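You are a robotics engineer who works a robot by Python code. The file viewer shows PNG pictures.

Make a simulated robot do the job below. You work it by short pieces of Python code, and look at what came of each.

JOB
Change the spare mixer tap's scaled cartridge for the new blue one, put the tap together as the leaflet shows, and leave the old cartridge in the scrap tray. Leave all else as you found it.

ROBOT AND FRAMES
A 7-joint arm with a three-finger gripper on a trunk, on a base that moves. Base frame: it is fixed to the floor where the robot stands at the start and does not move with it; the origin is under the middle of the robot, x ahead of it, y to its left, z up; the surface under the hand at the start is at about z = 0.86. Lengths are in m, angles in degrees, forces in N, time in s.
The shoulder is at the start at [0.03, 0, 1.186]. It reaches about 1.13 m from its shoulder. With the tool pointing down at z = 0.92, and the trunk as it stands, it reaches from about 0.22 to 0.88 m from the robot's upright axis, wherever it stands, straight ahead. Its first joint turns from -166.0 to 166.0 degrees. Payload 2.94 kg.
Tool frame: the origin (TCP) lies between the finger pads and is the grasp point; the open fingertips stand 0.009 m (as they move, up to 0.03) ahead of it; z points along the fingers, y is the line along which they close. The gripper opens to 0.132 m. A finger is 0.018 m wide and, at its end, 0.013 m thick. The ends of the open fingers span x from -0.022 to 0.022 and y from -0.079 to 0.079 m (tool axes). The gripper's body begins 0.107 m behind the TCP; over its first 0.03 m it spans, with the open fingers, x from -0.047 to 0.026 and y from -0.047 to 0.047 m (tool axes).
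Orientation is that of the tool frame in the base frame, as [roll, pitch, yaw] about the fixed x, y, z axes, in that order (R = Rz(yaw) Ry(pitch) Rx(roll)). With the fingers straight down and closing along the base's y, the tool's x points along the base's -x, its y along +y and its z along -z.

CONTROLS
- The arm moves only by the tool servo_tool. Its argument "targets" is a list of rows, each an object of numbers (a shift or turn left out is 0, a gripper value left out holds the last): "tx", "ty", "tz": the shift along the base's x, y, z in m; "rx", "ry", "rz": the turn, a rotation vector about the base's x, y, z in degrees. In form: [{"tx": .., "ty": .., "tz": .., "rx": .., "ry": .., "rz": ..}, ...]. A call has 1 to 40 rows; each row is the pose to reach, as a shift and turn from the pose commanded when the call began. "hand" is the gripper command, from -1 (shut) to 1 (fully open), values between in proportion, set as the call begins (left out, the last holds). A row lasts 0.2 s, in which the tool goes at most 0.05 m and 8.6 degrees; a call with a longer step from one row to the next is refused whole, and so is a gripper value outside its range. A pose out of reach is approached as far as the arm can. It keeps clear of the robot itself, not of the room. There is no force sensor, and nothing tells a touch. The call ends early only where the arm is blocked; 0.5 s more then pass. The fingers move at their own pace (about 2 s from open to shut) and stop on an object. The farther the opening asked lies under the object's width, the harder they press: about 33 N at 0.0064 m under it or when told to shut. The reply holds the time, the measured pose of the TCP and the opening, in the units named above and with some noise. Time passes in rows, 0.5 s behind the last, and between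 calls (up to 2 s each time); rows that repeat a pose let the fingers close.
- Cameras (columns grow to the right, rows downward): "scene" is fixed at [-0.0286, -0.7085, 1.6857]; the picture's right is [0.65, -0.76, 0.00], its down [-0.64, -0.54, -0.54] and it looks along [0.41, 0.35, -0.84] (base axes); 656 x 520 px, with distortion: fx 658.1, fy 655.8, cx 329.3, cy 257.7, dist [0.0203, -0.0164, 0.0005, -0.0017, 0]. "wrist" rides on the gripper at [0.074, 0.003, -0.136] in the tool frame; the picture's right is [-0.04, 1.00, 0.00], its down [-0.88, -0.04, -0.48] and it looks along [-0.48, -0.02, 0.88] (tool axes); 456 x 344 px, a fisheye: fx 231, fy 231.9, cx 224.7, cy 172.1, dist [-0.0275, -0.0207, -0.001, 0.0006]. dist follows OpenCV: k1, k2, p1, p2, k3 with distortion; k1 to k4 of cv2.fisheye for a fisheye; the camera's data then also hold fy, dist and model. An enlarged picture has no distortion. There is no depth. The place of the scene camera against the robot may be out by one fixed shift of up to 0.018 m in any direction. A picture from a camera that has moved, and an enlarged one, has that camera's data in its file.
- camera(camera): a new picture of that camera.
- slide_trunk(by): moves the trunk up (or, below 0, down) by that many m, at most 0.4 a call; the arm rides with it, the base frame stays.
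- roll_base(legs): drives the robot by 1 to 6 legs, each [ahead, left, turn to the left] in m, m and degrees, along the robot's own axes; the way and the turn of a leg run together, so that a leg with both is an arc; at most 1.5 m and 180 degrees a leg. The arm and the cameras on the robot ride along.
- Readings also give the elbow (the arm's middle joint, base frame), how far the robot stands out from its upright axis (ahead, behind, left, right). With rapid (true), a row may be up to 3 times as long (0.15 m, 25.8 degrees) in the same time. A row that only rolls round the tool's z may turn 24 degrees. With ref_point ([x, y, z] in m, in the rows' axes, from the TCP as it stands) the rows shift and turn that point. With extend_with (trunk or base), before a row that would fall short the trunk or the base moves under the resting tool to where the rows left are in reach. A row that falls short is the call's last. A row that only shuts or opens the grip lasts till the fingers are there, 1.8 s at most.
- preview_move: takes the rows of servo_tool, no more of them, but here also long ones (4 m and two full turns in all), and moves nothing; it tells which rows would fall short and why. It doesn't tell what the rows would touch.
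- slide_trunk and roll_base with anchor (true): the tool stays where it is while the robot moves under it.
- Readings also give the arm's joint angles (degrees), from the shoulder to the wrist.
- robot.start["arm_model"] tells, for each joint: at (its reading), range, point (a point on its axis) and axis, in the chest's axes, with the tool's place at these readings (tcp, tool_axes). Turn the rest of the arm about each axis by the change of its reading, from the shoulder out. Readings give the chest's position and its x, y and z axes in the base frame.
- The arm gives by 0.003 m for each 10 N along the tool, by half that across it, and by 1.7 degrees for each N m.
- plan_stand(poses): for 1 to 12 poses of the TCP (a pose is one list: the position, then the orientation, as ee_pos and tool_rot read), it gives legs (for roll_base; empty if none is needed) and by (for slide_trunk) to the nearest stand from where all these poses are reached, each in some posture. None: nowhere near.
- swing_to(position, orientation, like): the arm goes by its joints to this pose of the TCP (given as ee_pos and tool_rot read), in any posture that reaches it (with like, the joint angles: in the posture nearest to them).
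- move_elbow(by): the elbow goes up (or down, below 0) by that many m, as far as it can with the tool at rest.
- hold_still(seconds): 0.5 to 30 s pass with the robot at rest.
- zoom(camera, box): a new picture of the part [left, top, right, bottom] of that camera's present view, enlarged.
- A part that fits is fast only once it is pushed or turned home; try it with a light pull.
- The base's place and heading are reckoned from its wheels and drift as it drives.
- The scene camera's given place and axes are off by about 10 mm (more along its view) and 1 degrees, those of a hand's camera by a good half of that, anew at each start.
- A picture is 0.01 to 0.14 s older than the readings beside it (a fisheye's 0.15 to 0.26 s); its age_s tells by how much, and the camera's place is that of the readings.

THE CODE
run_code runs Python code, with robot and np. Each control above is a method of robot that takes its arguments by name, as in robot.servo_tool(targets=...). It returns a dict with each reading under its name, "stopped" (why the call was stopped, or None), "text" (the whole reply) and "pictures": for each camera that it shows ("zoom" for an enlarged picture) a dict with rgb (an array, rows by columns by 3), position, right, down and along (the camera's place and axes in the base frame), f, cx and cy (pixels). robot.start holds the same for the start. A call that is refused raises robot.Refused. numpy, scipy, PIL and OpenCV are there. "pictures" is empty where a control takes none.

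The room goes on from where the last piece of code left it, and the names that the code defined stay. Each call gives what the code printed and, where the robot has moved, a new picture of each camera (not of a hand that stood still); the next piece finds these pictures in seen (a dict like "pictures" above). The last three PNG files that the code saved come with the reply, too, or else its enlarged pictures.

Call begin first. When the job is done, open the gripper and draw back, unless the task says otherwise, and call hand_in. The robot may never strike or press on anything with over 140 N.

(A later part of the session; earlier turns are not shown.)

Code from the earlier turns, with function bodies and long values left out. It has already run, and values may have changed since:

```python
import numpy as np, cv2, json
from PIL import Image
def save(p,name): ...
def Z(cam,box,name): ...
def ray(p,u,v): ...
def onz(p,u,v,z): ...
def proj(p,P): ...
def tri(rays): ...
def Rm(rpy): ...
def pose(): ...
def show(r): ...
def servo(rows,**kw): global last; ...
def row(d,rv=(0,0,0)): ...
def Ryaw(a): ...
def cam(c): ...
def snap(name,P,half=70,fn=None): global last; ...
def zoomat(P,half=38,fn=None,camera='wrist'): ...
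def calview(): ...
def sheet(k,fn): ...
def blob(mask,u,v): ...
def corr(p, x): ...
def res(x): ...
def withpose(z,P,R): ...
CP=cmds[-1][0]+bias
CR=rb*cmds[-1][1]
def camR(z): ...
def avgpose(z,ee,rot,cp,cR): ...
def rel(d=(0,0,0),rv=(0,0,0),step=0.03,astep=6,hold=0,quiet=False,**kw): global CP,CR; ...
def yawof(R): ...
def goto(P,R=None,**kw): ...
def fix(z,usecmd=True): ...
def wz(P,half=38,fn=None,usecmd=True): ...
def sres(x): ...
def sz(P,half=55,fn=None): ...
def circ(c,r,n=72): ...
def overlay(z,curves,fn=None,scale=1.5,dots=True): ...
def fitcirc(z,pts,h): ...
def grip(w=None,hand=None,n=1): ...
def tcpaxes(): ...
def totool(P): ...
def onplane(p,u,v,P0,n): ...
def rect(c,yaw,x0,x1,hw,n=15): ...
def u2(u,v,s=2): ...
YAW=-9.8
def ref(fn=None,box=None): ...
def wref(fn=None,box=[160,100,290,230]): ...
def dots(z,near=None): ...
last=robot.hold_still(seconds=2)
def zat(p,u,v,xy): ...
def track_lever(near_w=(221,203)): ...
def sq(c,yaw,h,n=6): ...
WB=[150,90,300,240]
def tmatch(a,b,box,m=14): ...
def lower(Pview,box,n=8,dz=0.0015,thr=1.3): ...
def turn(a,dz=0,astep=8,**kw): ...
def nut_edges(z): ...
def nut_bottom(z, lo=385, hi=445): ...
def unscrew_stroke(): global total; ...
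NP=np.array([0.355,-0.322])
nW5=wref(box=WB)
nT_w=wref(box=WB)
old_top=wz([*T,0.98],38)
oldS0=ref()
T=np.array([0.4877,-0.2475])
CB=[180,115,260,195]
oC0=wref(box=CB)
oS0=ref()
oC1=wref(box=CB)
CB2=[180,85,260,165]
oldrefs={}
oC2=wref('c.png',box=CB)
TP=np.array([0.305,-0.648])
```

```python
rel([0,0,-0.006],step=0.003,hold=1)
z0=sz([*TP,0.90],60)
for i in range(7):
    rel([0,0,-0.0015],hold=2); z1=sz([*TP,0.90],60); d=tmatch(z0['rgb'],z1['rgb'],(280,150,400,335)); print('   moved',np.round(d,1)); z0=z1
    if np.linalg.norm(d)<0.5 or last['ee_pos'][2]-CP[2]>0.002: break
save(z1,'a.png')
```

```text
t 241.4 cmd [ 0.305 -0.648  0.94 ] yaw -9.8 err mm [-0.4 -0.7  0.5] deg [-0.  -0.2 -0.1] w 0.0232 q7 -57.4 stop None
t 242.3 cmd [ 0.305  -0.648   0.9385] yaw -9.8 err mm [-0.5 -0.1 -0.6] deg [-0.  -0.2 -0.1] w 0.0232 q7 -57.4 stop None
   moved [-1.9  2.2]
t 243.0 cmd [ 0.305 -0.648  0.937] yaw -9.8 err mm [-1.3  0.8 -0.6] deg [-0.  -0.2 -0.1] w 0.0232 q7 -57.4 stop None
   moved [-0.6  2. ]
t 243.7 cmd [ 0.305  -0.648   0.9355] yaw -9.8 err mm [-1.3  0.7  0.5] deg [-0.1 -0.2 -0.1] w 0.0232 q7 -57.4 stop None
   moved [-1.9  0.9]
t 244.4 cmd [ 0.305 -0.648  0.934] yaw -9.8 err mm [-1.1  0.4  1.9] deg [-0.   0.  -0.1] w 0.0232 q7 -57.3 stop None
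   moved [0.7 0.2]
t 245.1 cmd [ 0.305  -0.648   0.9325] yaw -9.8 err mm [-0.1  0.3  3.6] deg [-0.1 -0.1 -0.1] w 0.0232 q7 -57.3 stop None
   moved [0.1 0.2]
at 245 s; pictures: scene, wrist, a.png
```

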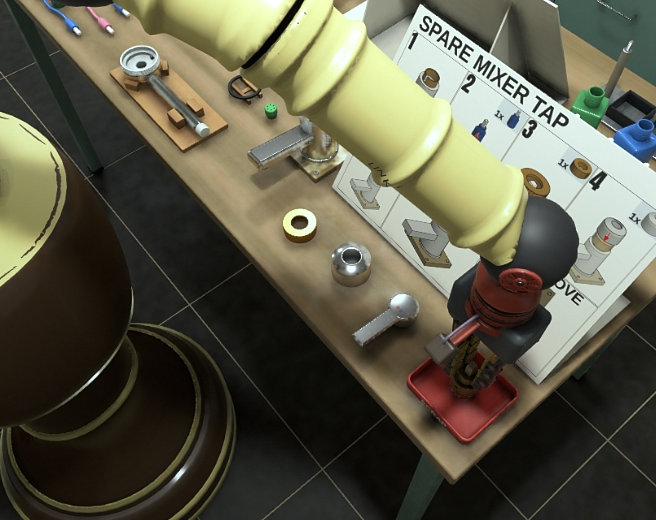

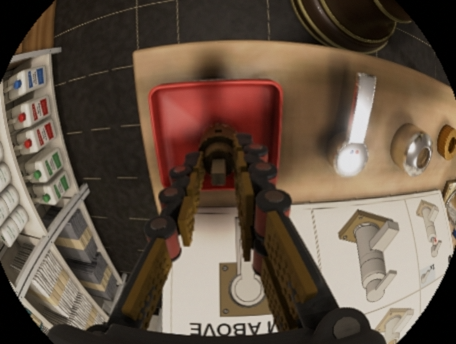

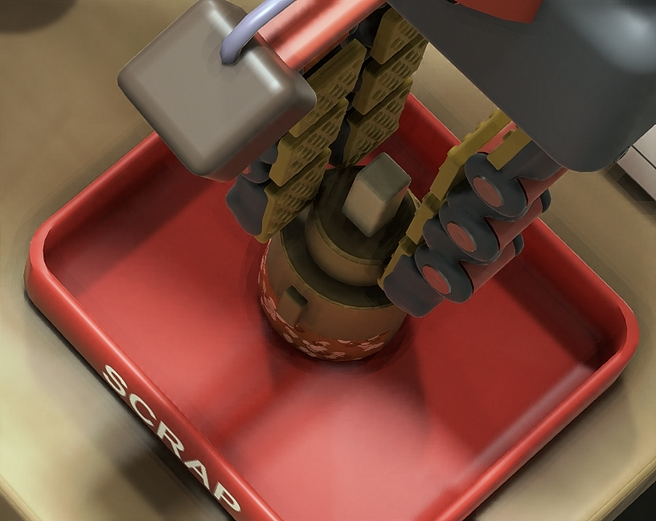

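```python
rel([0,0,0.003],quiet=True,hold=1)
grip(0.028,n=2); grip(0.042,n=2)
rel([0,0,0.07],step=0.012,quiet=True)
sz([*TP,0.90],60,'a.png')
goto([0.36,-0.45,1.10],quiet=True)
goto([0.45,-0.20,1.12],quiet=True)
NC=np.array([0.6227,-0.112])
goto([0.60,-0.13,1.12],Ryaw(-100),hold=1,quiet=True)
Wn=fix(cam('wrist'))
n_a=wz([*NC,0.91],38)
overlay(n_a,[circ([*NC,0.9],.0175),circ([*NC,0.914],.012),sq([*NC,0.936],YAW,0.0045)],'b.png',scale=2)
```

```text
t 246.8 hand -0.576 w 0.0278 err [-0.9  0.7 -0.5] deg [-0.1 -0.1 -0.1] None
t 247.8 hand -0.364 w 0.0418 err [-0.4  0.2 -0.6] deg [-0.   0.  -0.1] None
at 258 s; pictures: scene, wrist, a.png, b.png
```

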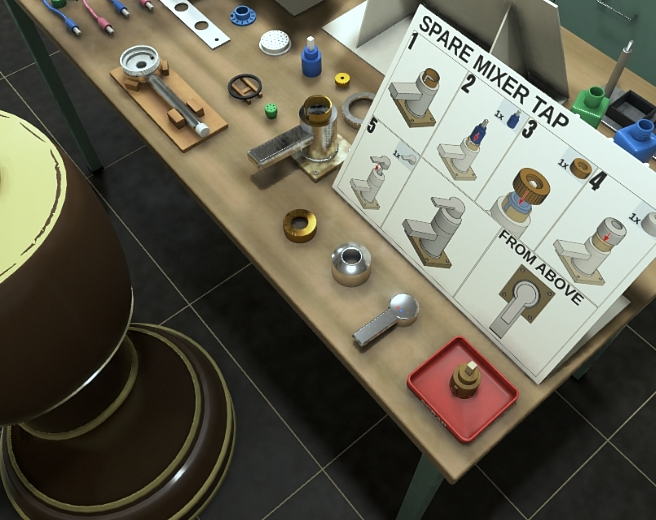

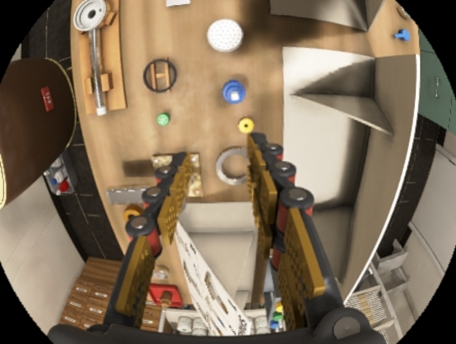

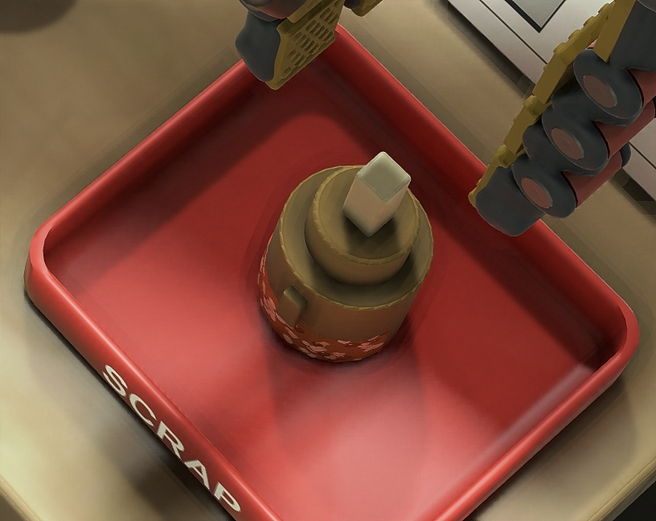

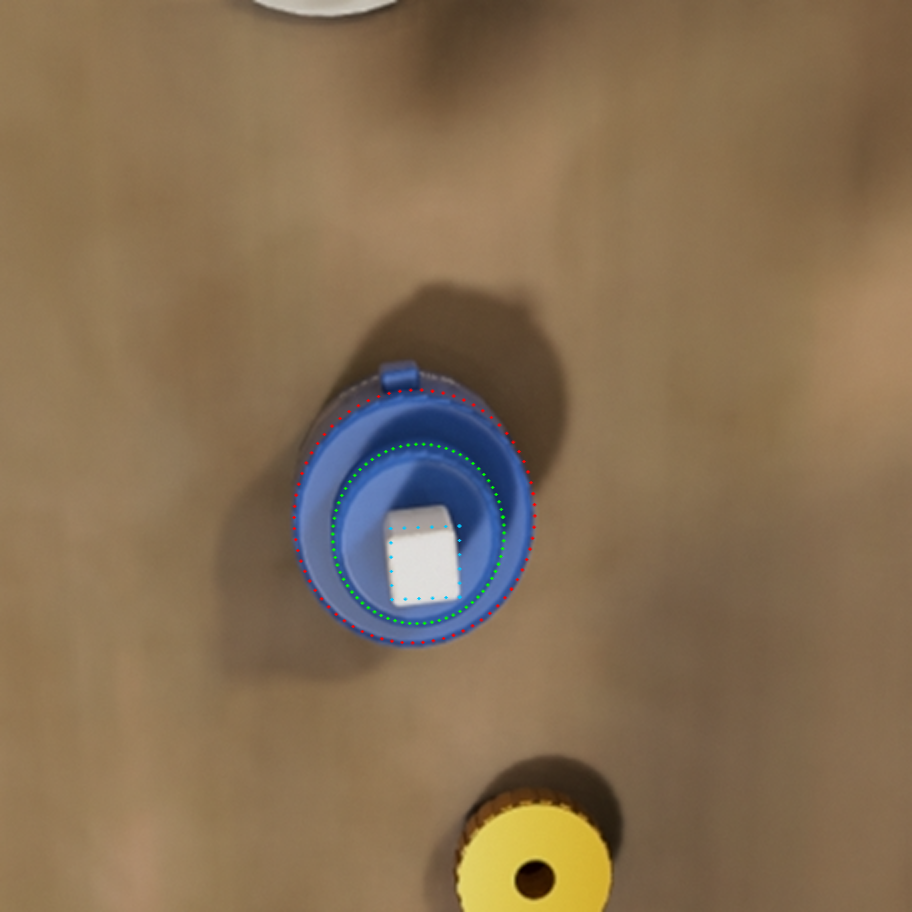

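```python
cc=onz(n_a,*u2(414,520),0.9); lg=onz(n_a,*u2(399,377),0.897); dlt=lg-cc; ang=np.degrees(np.arctan2(dlt[1],dlt[0])); print(cc,lg,ang,np.linalg.norm(dlt[:2]))
oc=onz(old_top,*u2(426,529),0.98); ol=onz(old_top,*u2(419,328),0.977); d2=ol-oc; print('old',oc,np.degrees(np.arctan2(d2[1],d2[0])),np.linalg.norm(d2[:2]))
NY=ang-180
NC=cc[:2]
goto([*NC,1.02],Ryaw(NY),step=0.02,quiet=True)
goto([*NC,0.975],step=0.015,hold=1)
n_b=wz([*NC,0.91],38)
lugp=lambda c,a,h:rect([*c,h],a-180,0.0175,0.0205,0.0025,4)
overlay(n_b,[circ([*NC,0.9],.0175),circ([*NC,0.914],.012),sq([*NC,0.936],ang,0.0045),lugp(NC,ang,0.897)],'b.png',scale=2)
```

```text
[ 0.62269246 -0.11213828  0.9       ] [ 0.62419285 -0.09306692  0.897     ] 85.50166543284426 0.01913028819209691
old [ 0.48715879 -0.24756423  0.98      ] 170.04085947724502 0.018119949612597577
t 261.0 cmd [ 0.6227 -0.1121  0.975 ] yaw -94.5 err mm [ 0.3  1.1 -0.6] deg [-0.2  0.3 -0.3] w 0.0418 q7 84.2 stop None
at 261 s; pictures: scene, wrist, b.png
```

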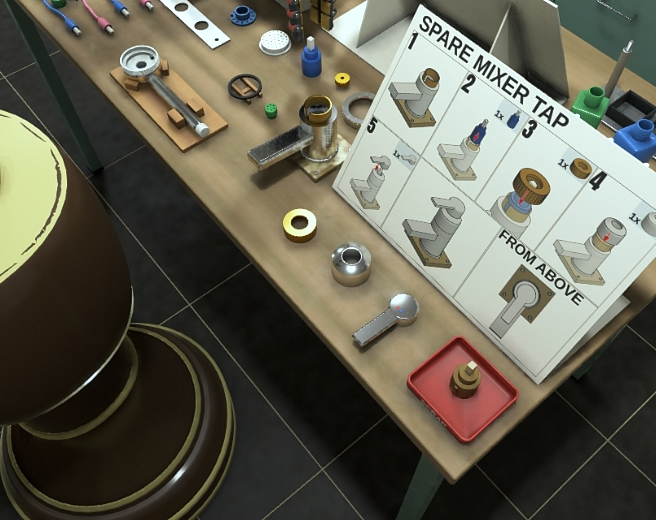

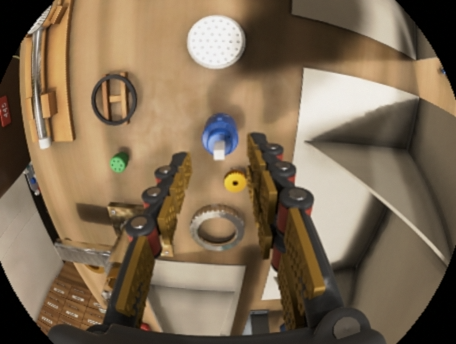

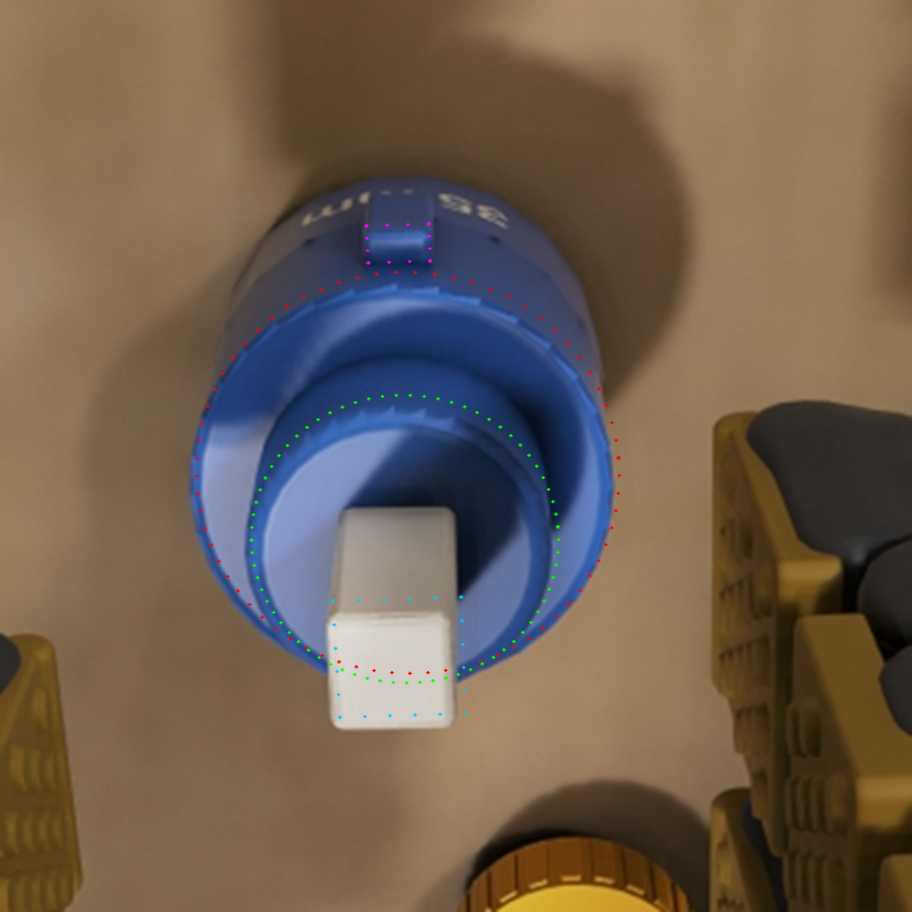

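```python
NC=NC+CR.apply([-0.0008,-0.0004,0])[:2]; NY-=1.3
goto([*NC,0.9325],Ryaw(NY),step=0.008,hold=1)
grip(0.031,n=2)
def edges(a,b,fn,scale=2):
    g=cv2.GaussianBlur(cv2.cvtColor(cv2.resize(a,None,fx=scale,fy=scale,interpolation=cv2.INTER_CUBIC),cv2.COLOR_RGB2GRAY),(0,0),1.5)
    e=cv2.Canny(g,12,30)>0
    im=cv2.resize(b,None,fx=scale,fy=scale,interpolation=cv2.INTER_CUBIC).copy(); im[e]=(255,0,0)
    if fn: Image.fromarray(im).save(fn)
    return im
c1=wref(box=CB); edges(oC2['rgb'],c1['rgb'],'a.png');
```

```text
t 262.5 cmd [ 0.6222 -0.1129  0.9325] yaw -95.8 err mm [ 0.3 -0.3 -1.1] deg [-0.1 -0.2 -0. ] w 0.0418 q7 85.1 stop None
t 263.7 hand -0.53 w 0.0309 err [-0.2 -0.3 -0.8] deg [-0.2 -0.1 -0. ] None
at 264 s; pictures: scene, wrist, a.png
```

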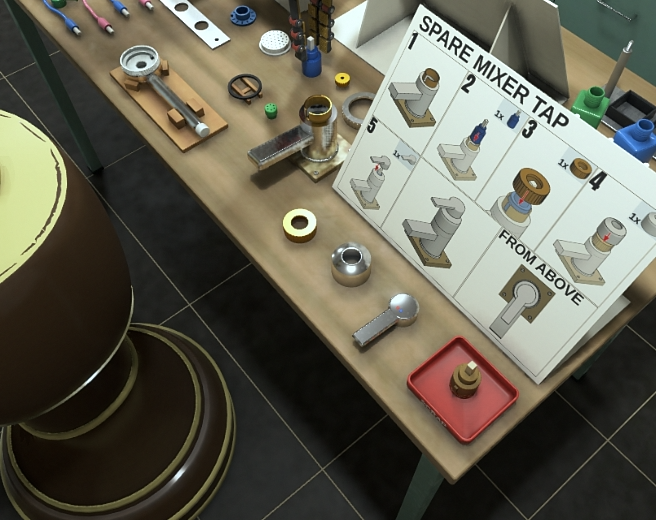

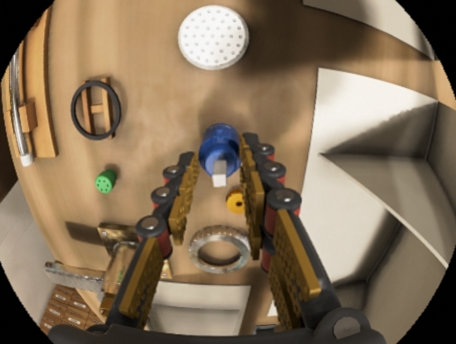

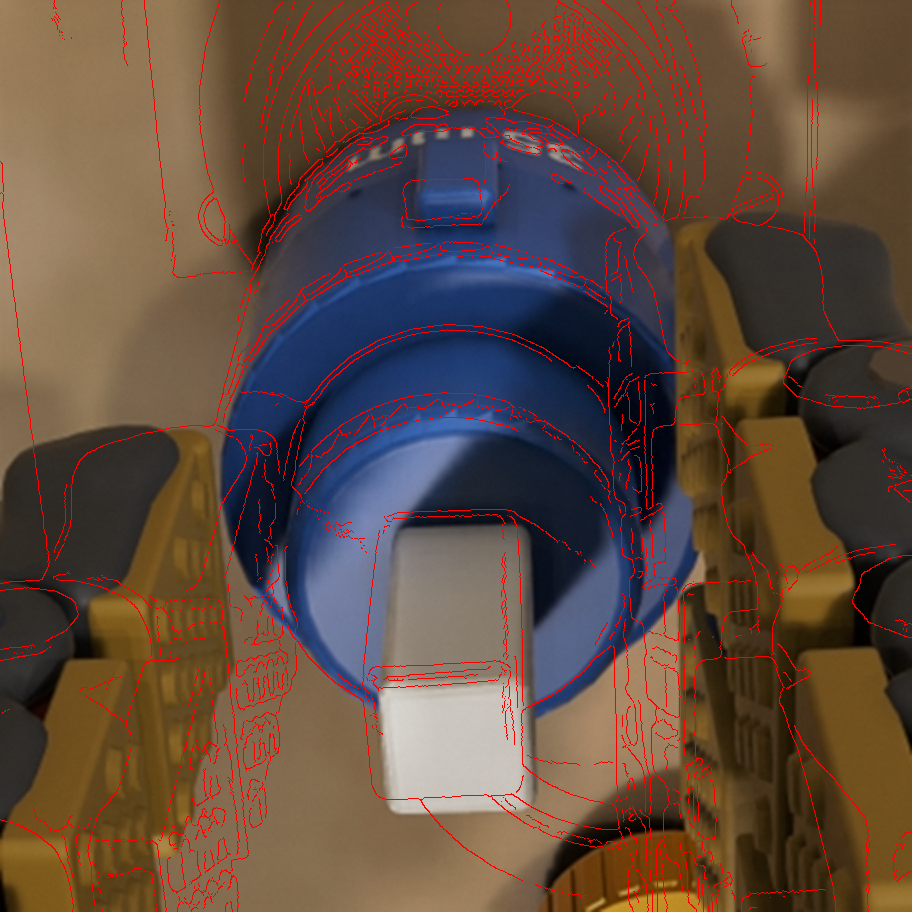

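```python
rel(CR.apply([-0.0005,0.0007,0]),hold=2)
grip(0.027,n=2); grip(hand=-1,n=3)
c2=wref(box=CB)
rel([0,0,0.02],step=0.004,hold=1)
c3=wref(box=CB); edges(oC2['rgb'],c3['rgb'],'a.png');
```

```text
t 264.7 cmd [ 0.6229 -0.1135  0.9325] yaw -95.8 err mm [-0.3 -0.1 -0.6] deg [-0.2 -0.1 -0. ] w 0.0309 q7 85.1 stop None
t 265.7 hand -0.591 w 0.0267 err [ 0.1  0.2 -0.5] deg [-0.1  0.1 -0. ] None
t 267.3 hand -1 w 0.0232 err [-0.2  0.3 -0.2] deg [-0.1  0.2 -0. ] None
t 269.0 cmd [ 0.6229 -0.1135  0.9525] yaw -95.8 err mm [-0.4 -0.2 -0.5] deg [-0.1  0.2 -0. ] w 0.0232 q7 85.2 stop None
at 269 s; pictures: scene, wrist, a.png
```

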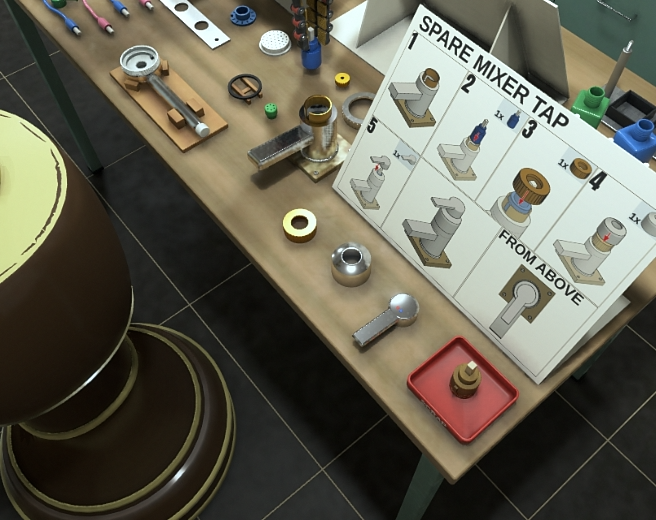

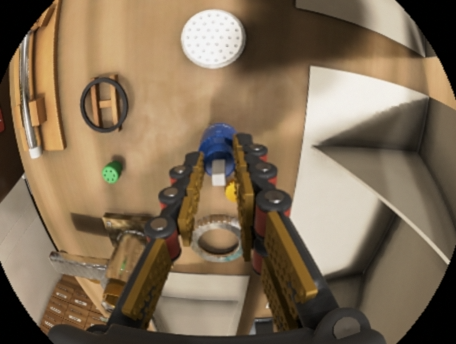

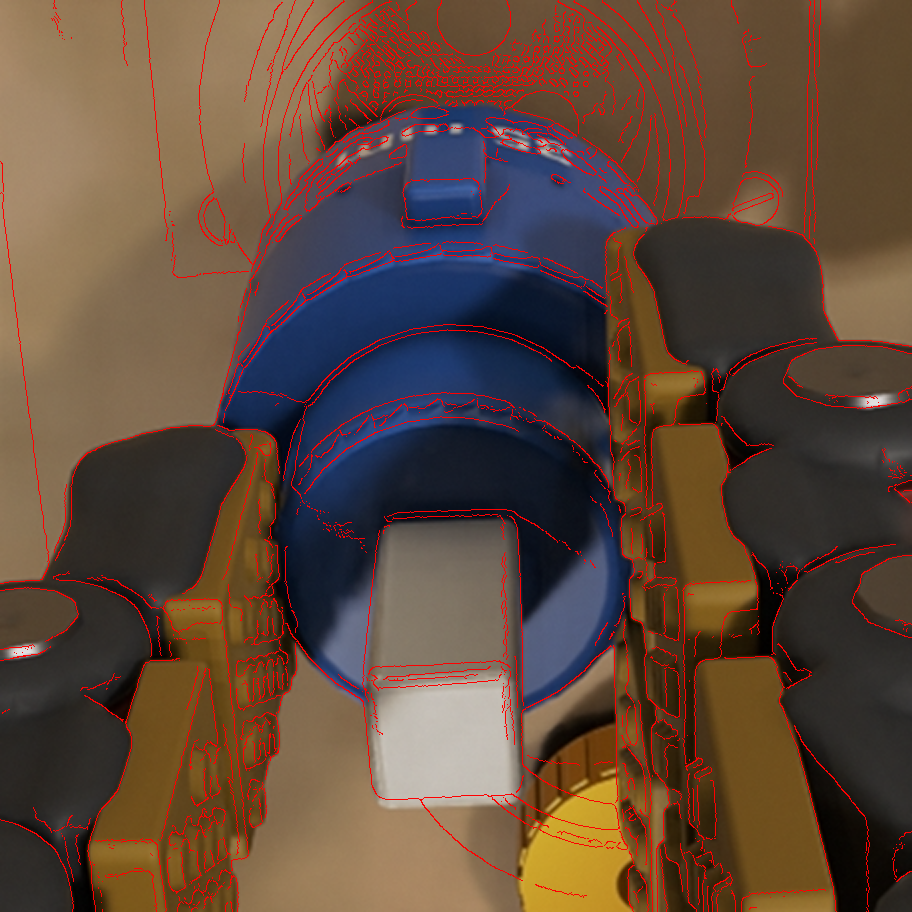

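```python
rel([0,0,0.135],step=0.02,quiet=True)
goto([0.55,-0.18,1.0875],Ryaw(-50),step=0.02,quiet=True)
goto([*T,1.085],Ryaw(-10.5),step=0.02,quiet=True)
goto([*T,1.052],step=0.008,hold=2)
a=wref(box=CB2); b=ref()
edges(oldrefs[1.052][1]['rgb'],a['rgb'],'a.png')
edges(oldrefs[1.052][2]['rgb'][100:480,130:450],b['rgb'][100:480,130:450],'b.png',scale=2.5);
```

```text
t 276.9 cmd [ 0.4877 -0.2475  1.052 ] yaw -10.5 err mm [ 0.2 -2.5 -1.6] deg [ 0.1 -0.   0.1] w 0.0232 q7 -18.4 stop None
at 277 s; pictures: scene, wrist, a.png, b.png
```

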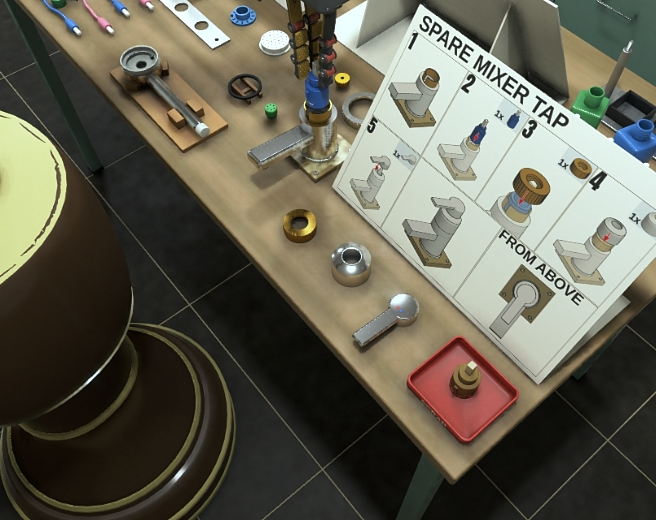

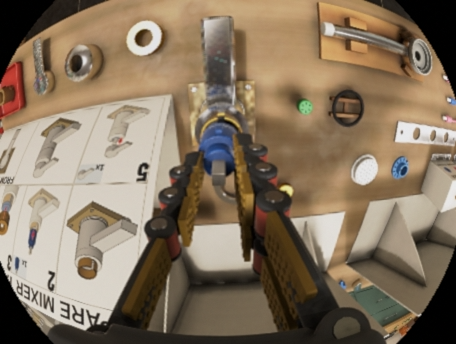

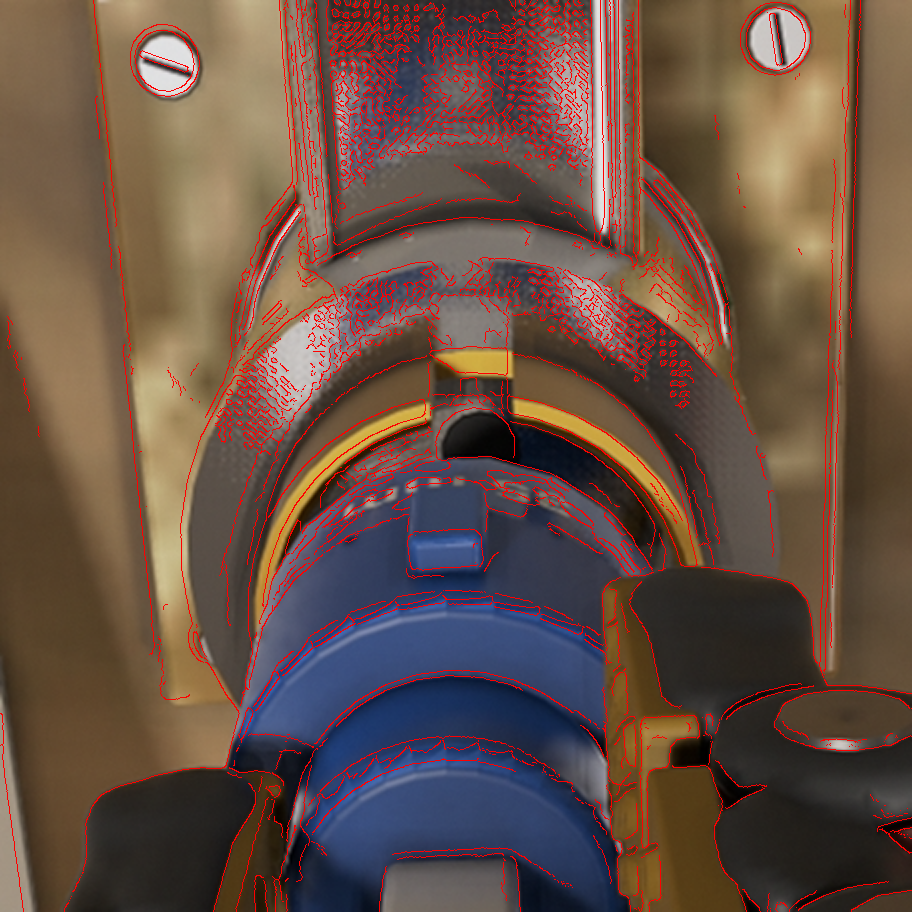

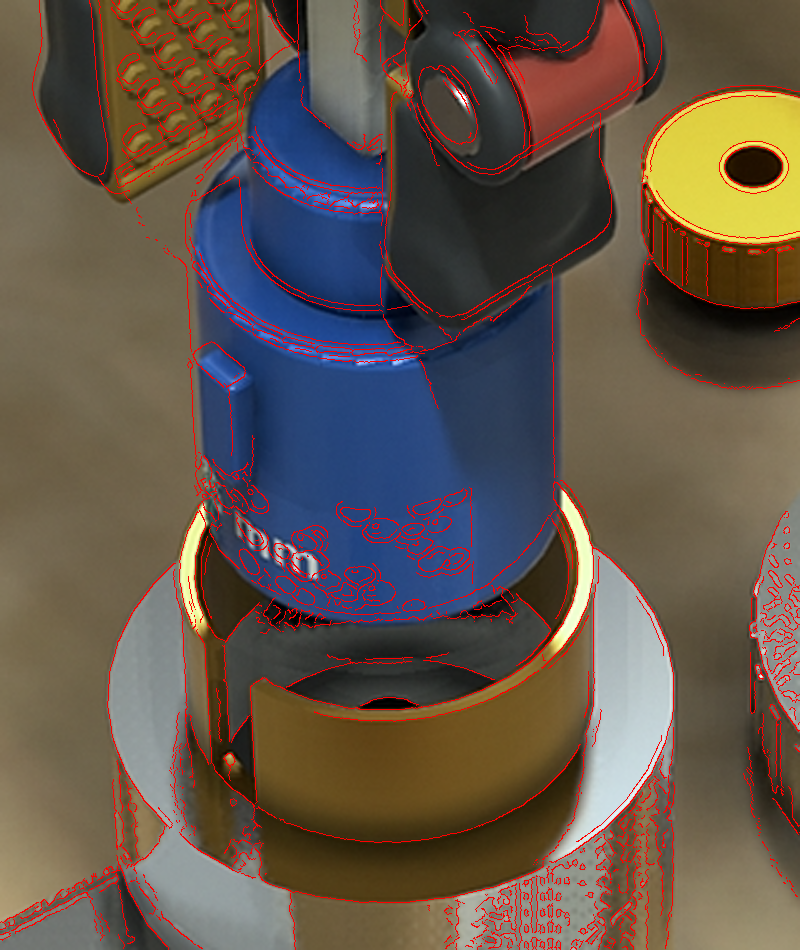

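```python
goto([*T,1.036],step=0.002,hold=2)
if last['ee_pos'][2]-CP[2]<0.003: goto([*T,1.028],step=0.002,hold=2)
a=wref('a.png',box=CB2); b=ref('b.png')
```

```text
t 279.0 cmd [ 0.4877 -0.2475  1.036 ] yaw -10.5 err mm [-0.6 -0.6  0.8] deg [ 0.3 -0.1  0.1] w 0.0232 q7 -18.7 stop None
t 280.3 cmd [ 0.4877 -0.2475  1.028 ] yaw -10.5 err mm [-1.1 -0.9 -0.2] deg [ 0.2 -0.1  0.1] w 0.0232 q7 -18.7 stop None
at 280 s; pictures: scene, wrist, a.png, b.png
```

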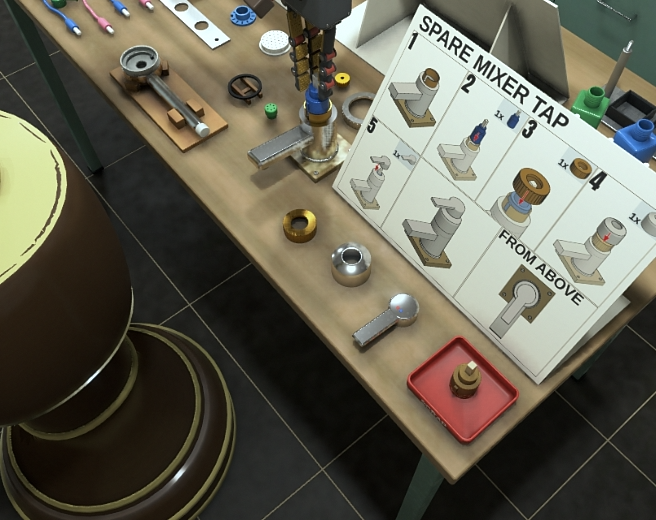

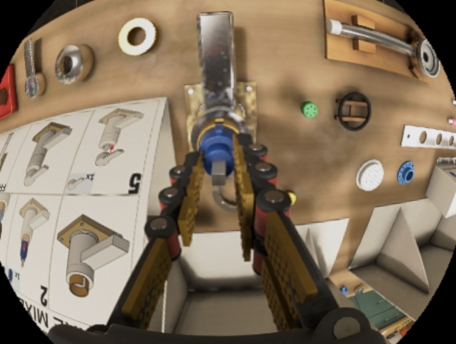

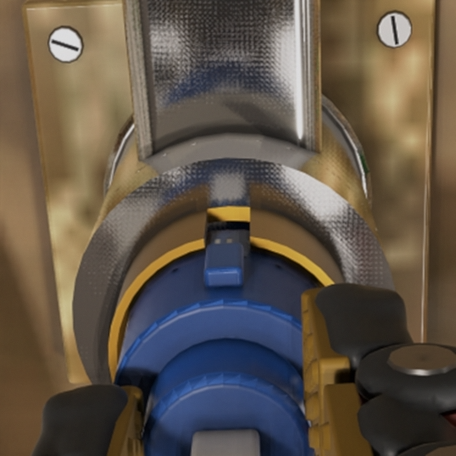

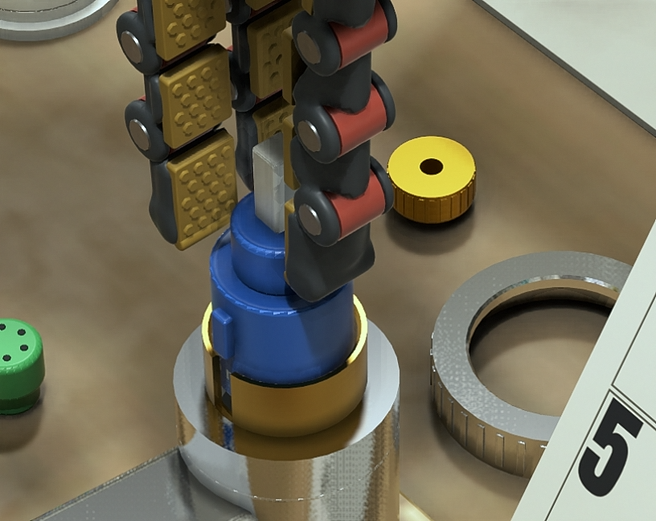

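```python
for zt in (1.024,1.021,1.018,1.015,1.012,1.010,1.008):
    goto([*T,zt],step=0.0015,hold=2)
    if last['ee_pos'][2]-CP[2]>0.003: break
a=wref(box=CB); b=ref()
edges(oC0['rgb'],a['rgb'],'a.png')
edges(oS0['rgb'][150:480,130:450],b['rgb'][150:480,130:450],'b.png',scale=2.5);
```

```text
t 281.4 cmd [ 0.4877 -0.2475  1.024 ] yaw -10.5 err mm [-0.6 -0.9 -0.8] deg [ 0.3 -0.1  0.1] w 0.0232 q7 -18.8 stop None
t 282.3 cmd [ 0.4877 -0.2475  1.021 ] yaw -10.5 err mm [0.1 0.6 0.3] deg [ 0.3 -0.1  0.1] w 0.0232 q7 -18.7 stop None
t 283.2 cmd [ 0.4877 -0.2475  1.018 ] yaw -10.5 err mm [ 0.1 -1.7 -0.4] deg [ 0.3 -0.1  0.1] w 0.0232 q7 -18.8 stop None
t 284.1 cmd [ 0.4877 -0.2475  1.015 ] yaw -10.5 err mm [0.  0.4 0. ] deg [ 0.3 -0.1  0.1] w 0.0232 q7 -18.7 stop None
t 285.0 cmd [ 0.4877 -0.2475  1.012 ] yaw -10.5 err mm [ 0.1 -0.5 -0.4] deg [ 0.3 -0.1  0.1] w 0.0232 q7 -18.7 stop None
t 285.9 cmd [ 0.4877 -0.2475  1.01  ] yaw -10.5 err mm [-0.5 -0.5 -0.1] deg [ 0.2 -0.   0.1] w 0.0232 q7 -18.7 stop None
t 286.8 cmd [ 0.4877 -0.2475  1.008 ] yaw -10.5 err mm [-0.6 -0.4  1.9] deg [ 0.2 -0.   0.1] w 0.0232 q7 -18.6 stop None
at 287 s; pictures: scene, wrist, a.png, b.png
```

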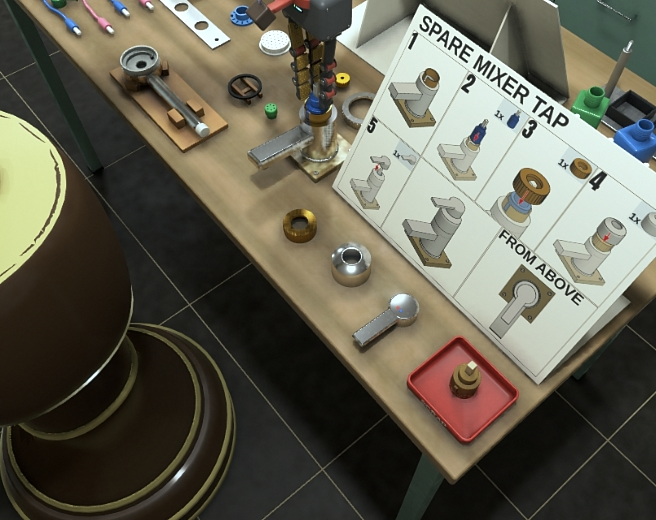

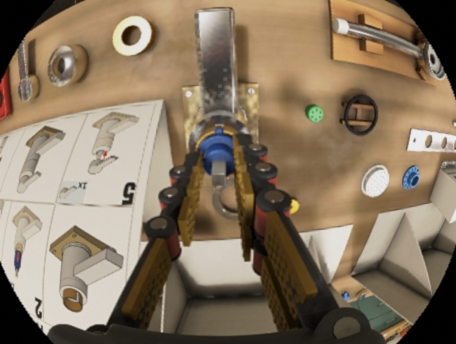

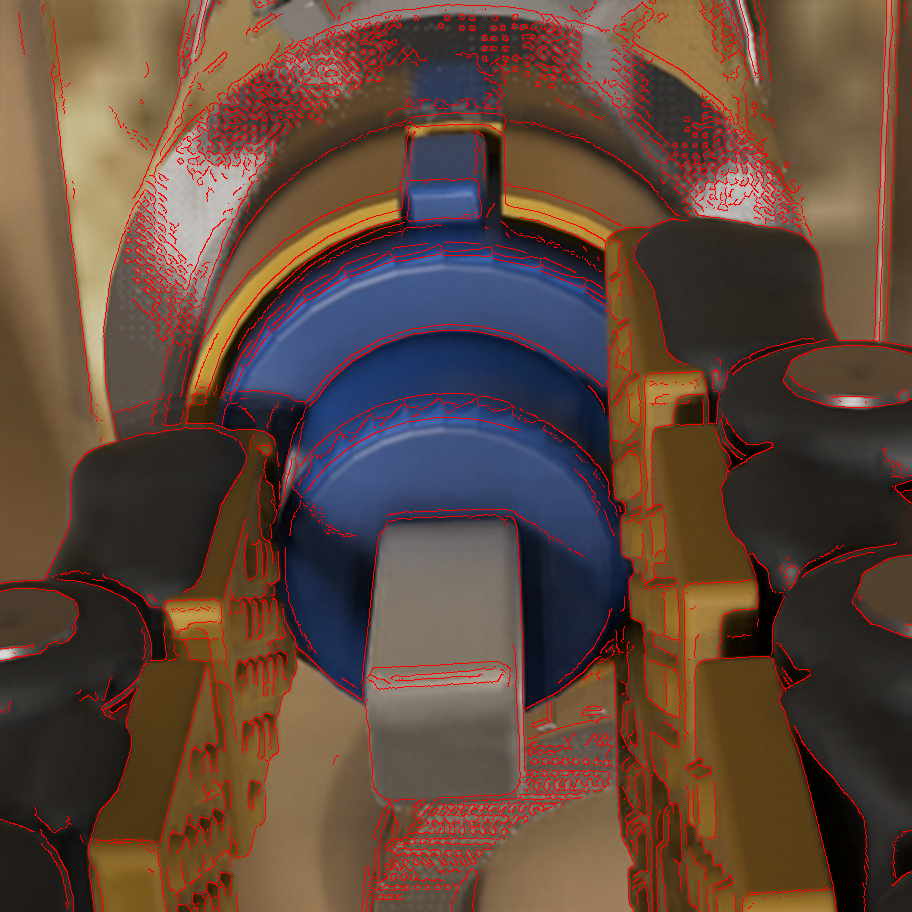

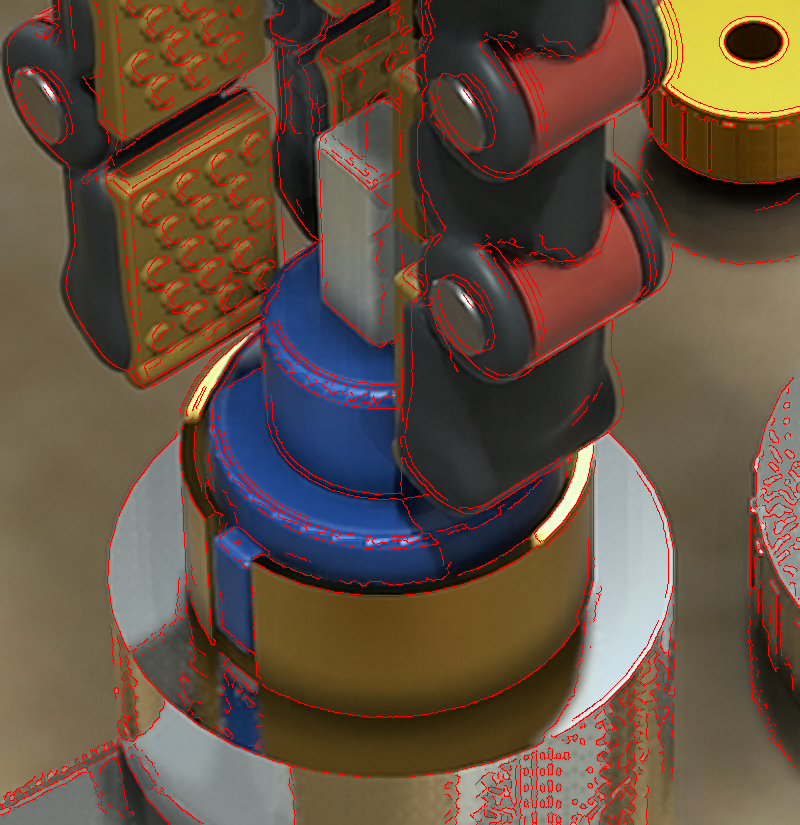

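```python
goto([*T,1.006],step=0.001,hold=2)
goto([*T,1.0095],step=0.002,hold=1)
grip(0.028,n=2); grip(0.042,n=2)
goto([*T,1.07],step=0.012,quiet=True)
goto([0.545,-0.257,1.09],Ryaw(YAW),hold=1)
new_top=wz([*T,0.98],38,'a.png'); newS0=ref()
edges(oldS0['rgb'][150:480,130:450],newS0['rgb'][150:480,130:450],'b.png',scale=2.5);
```

```text
t 287.7 cmd [ 0.4877 -0.2475  1.006 ] yaw -10.5 err mm [-0.6 -0.3  3.8] deg [ 0.1 -0.1  0.2] w 0.0232 q7 -18.4 stop None
t 288.4 cmd [ 0.4877 -0.2475  1.0095] yaw -10.5 err mm [-0.5 -0.5  0.4] deg [ 0.2 -0.   0.1] w 0.0232 q7 -18.5 stop None
t 289.6 hand -0.576 w 0.028 err [-1.1  0.9 -0.3] deg [ 0.2 -0.   0.1] None
t 290.7 hand -0.364 w 0.0422 err [-0.7  0.8  0. ] deg [-0.1 -0.2  0.1] None
t 293.5 cmd [ 0.545 -0.257  1.09 ] yaw -9.8 err mm [-0.8 -0.5 -0.7] deg [-0.1  0.1 -0.1] w 0.0422 q7 -16.8 stop None
at 294 s; pictures: scene, wrist, a.png, b.png
```

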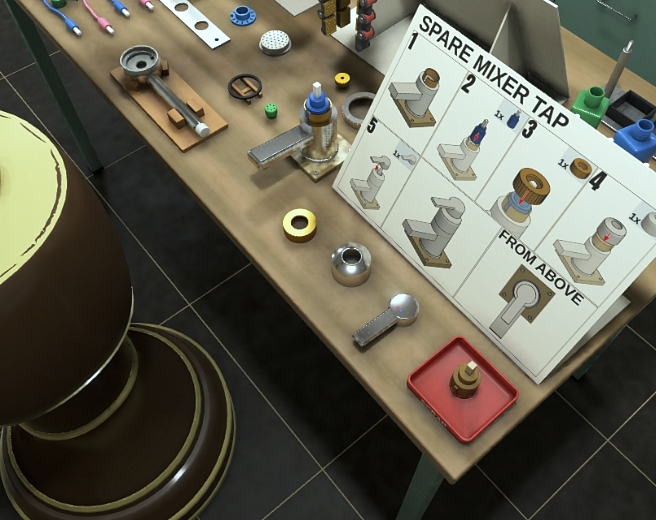

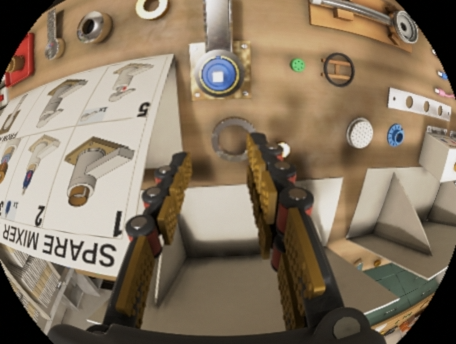

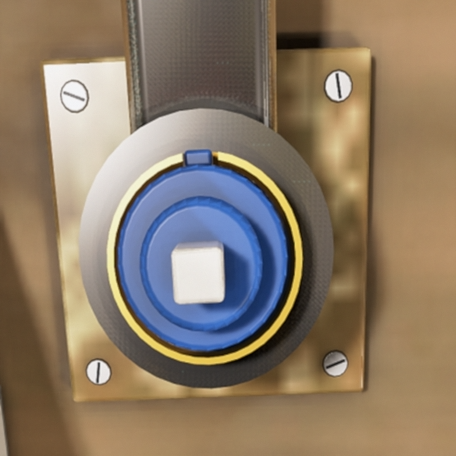

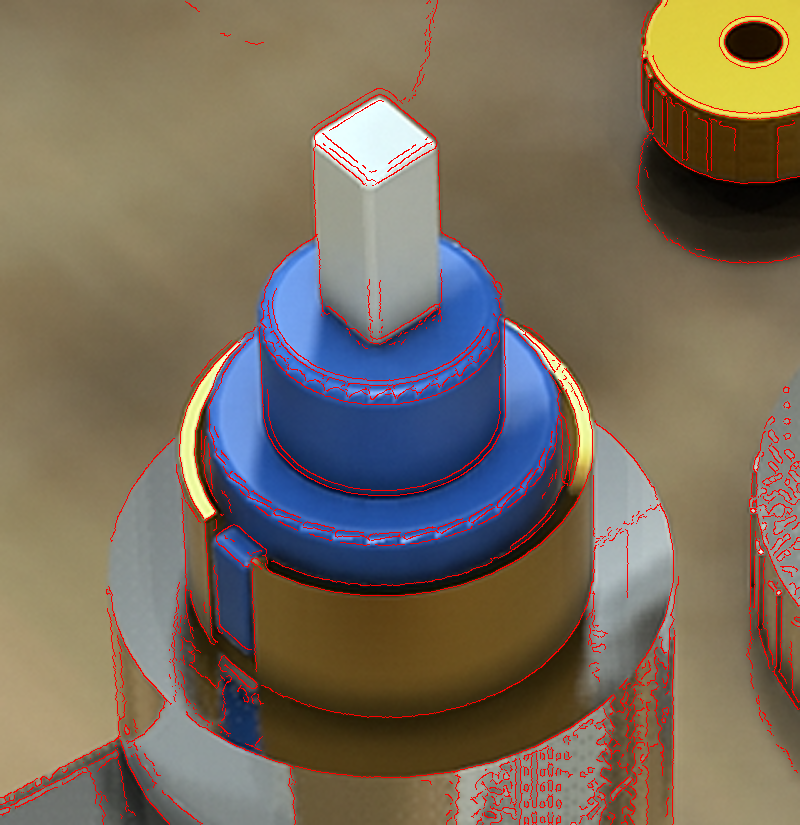

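```python
grip(0.062)
goto([0.44,-0.27,1.08],quiet=True)
goto([*NP,1.03],quiet=True)
goto([*NP,0.93],step=0.02,quiet=True)
goto([*NP,0.8985],step=0.008,hold=2)
a=wref(box=WB); edges(nT_w['rgb'],a['rgb'],'a.png')
grip(0.053,n=2); grip(hand=-1,n=3)
rel([0,0,0.015],step=0.004,hold=1)
nW6=wref(box=WB); edges(nW5['rgb'],nW6['rgb'],'b.png');
```

```text
t 294.5 hand -0.061 w 0.0622 err [-2.4  0.1 -0.4] deg [ 0.   0.1 -0.1] None
t 301.3 cmd [ 0.355  -0.322   0.8985] yaw -9.8 err mm [-0.5 -0.5 -1. ] deg [ 0.   0.1 -0.1] w 0.0622 q7 -34.8 stop None
t 302.5 hand -0.197 w 0.0526 err [-0.3 -0.6 -0.6] deg [ 0.   0.2 -0.1] None
t 303.9 hand -1 w 0.0485 err [-0.7 -0.9 -0.5] deg [ 0.1 -0.1 -0.1] None
t 305.1 cmd [ 0.355  -0.322   0.9135] yaw -9.8 err mm [-1.   0.8 -0.7] deg [ 0.2 -0.1  0. ] w 0.0485 q7 -35.3 stop None
at 305 s; pictures: scene, wrist, a.png, b.png
```

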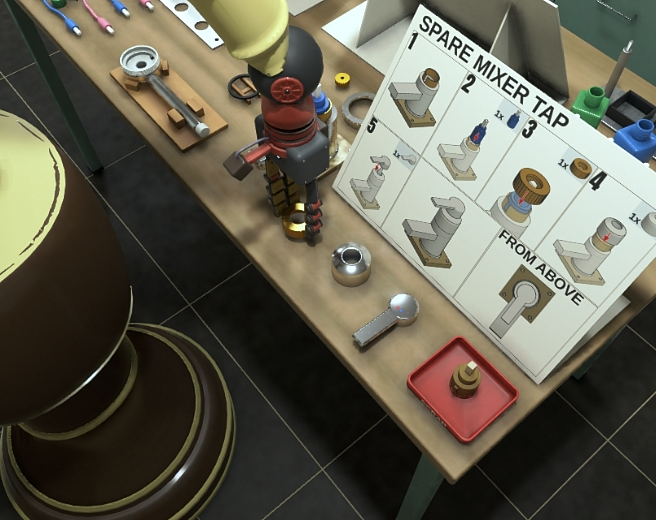

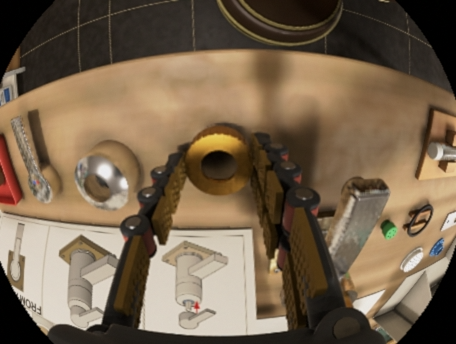

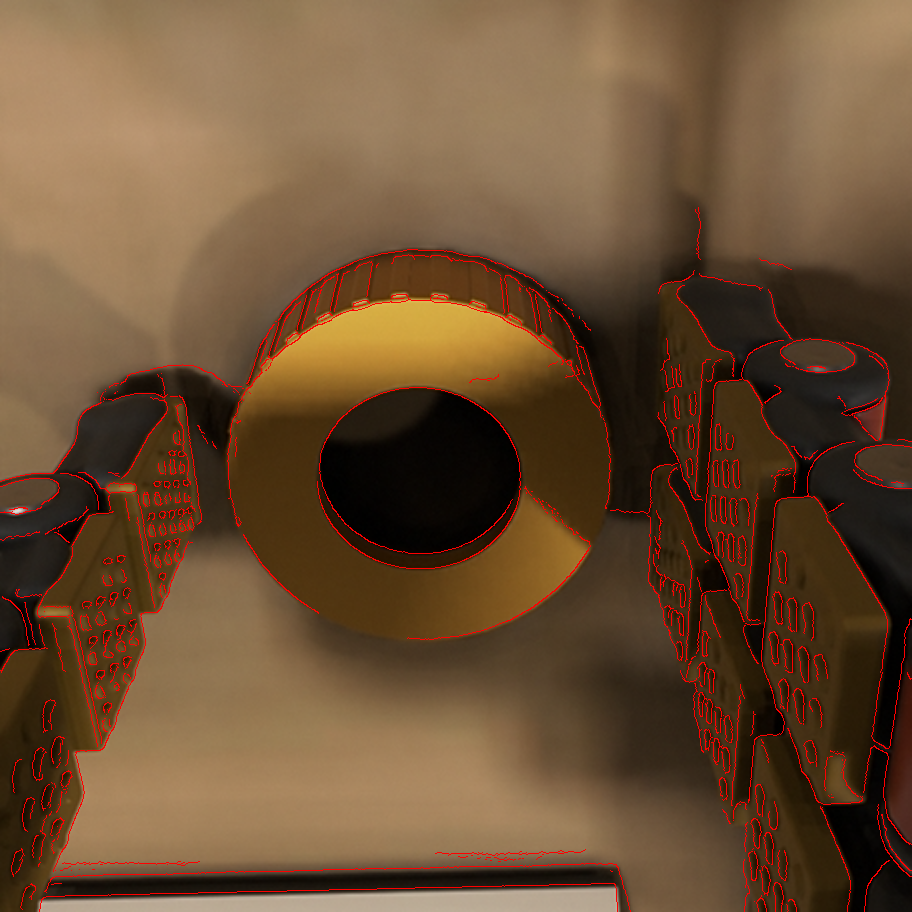

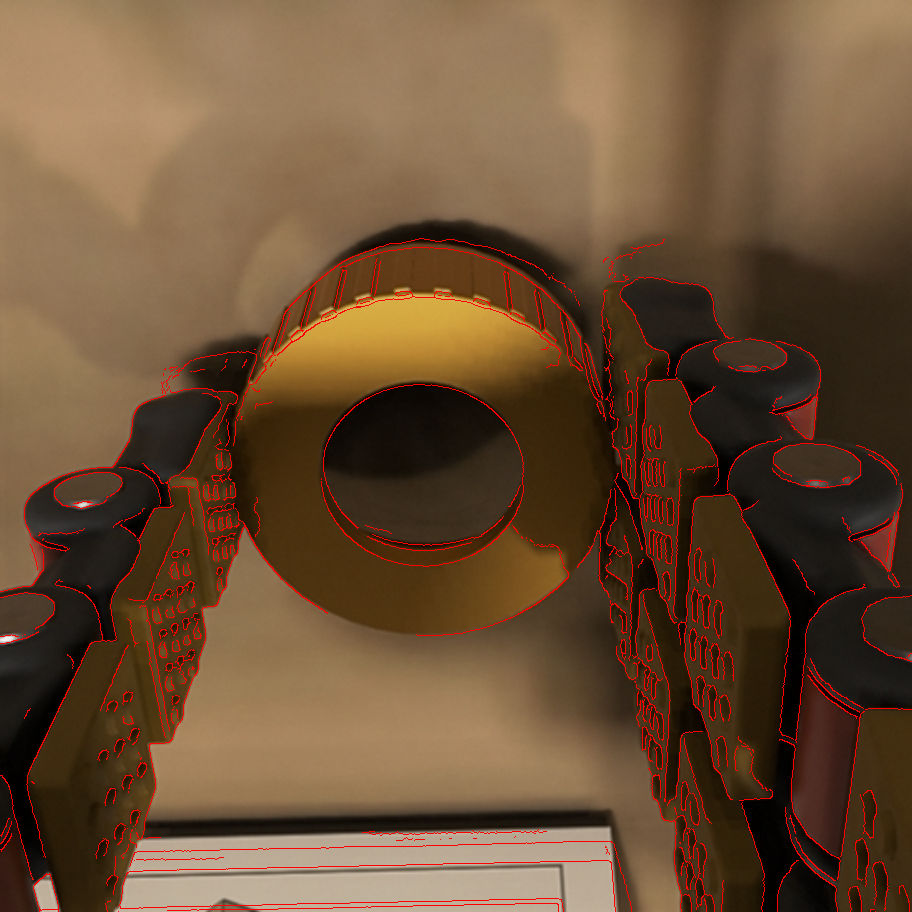

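```python
goto([*NP,1.075],step=0.025,quiet=True)
goto([0.42,-0.27,1.075],Ryaw(20),step=0.02,quiet=True)
TN=np.array([0.4877,-0.2472])
goto([*TN,1.07],Ryaw(50.2),step=0.02,quiet=True)
goto([*TN,1.03],step=0.006,hold=1)
goto([*TN,1.0155],step=0.002,hold=2)
b=ref(); overlay(b,[circ([*T,0.983],.0243),circ([*T,1.003],.0243),circ([*T,0.9765],.020)],'b.png',scale=1.5); wref('a.png',box=WB);
```

```text
t 313.4 cmd [ 0.4877 -0.2472  1.03  ] yaw 50.2 err mm [ 0.   0.2 -0.5] deg [ 0.1  0.1 -0.1] w 0.0485 q7 -78.7 stop None
t 315.4 cmd [ 0.4877 -0.2472  1.0155] yaw 50.2 err mm [0.5 0.7 0. ] deg [ 0.1  0.1 -0.1] w 0.0485 q7 -78.6 stop None
at 315 s; pictures: scene, wrist, b.png, a.png
```

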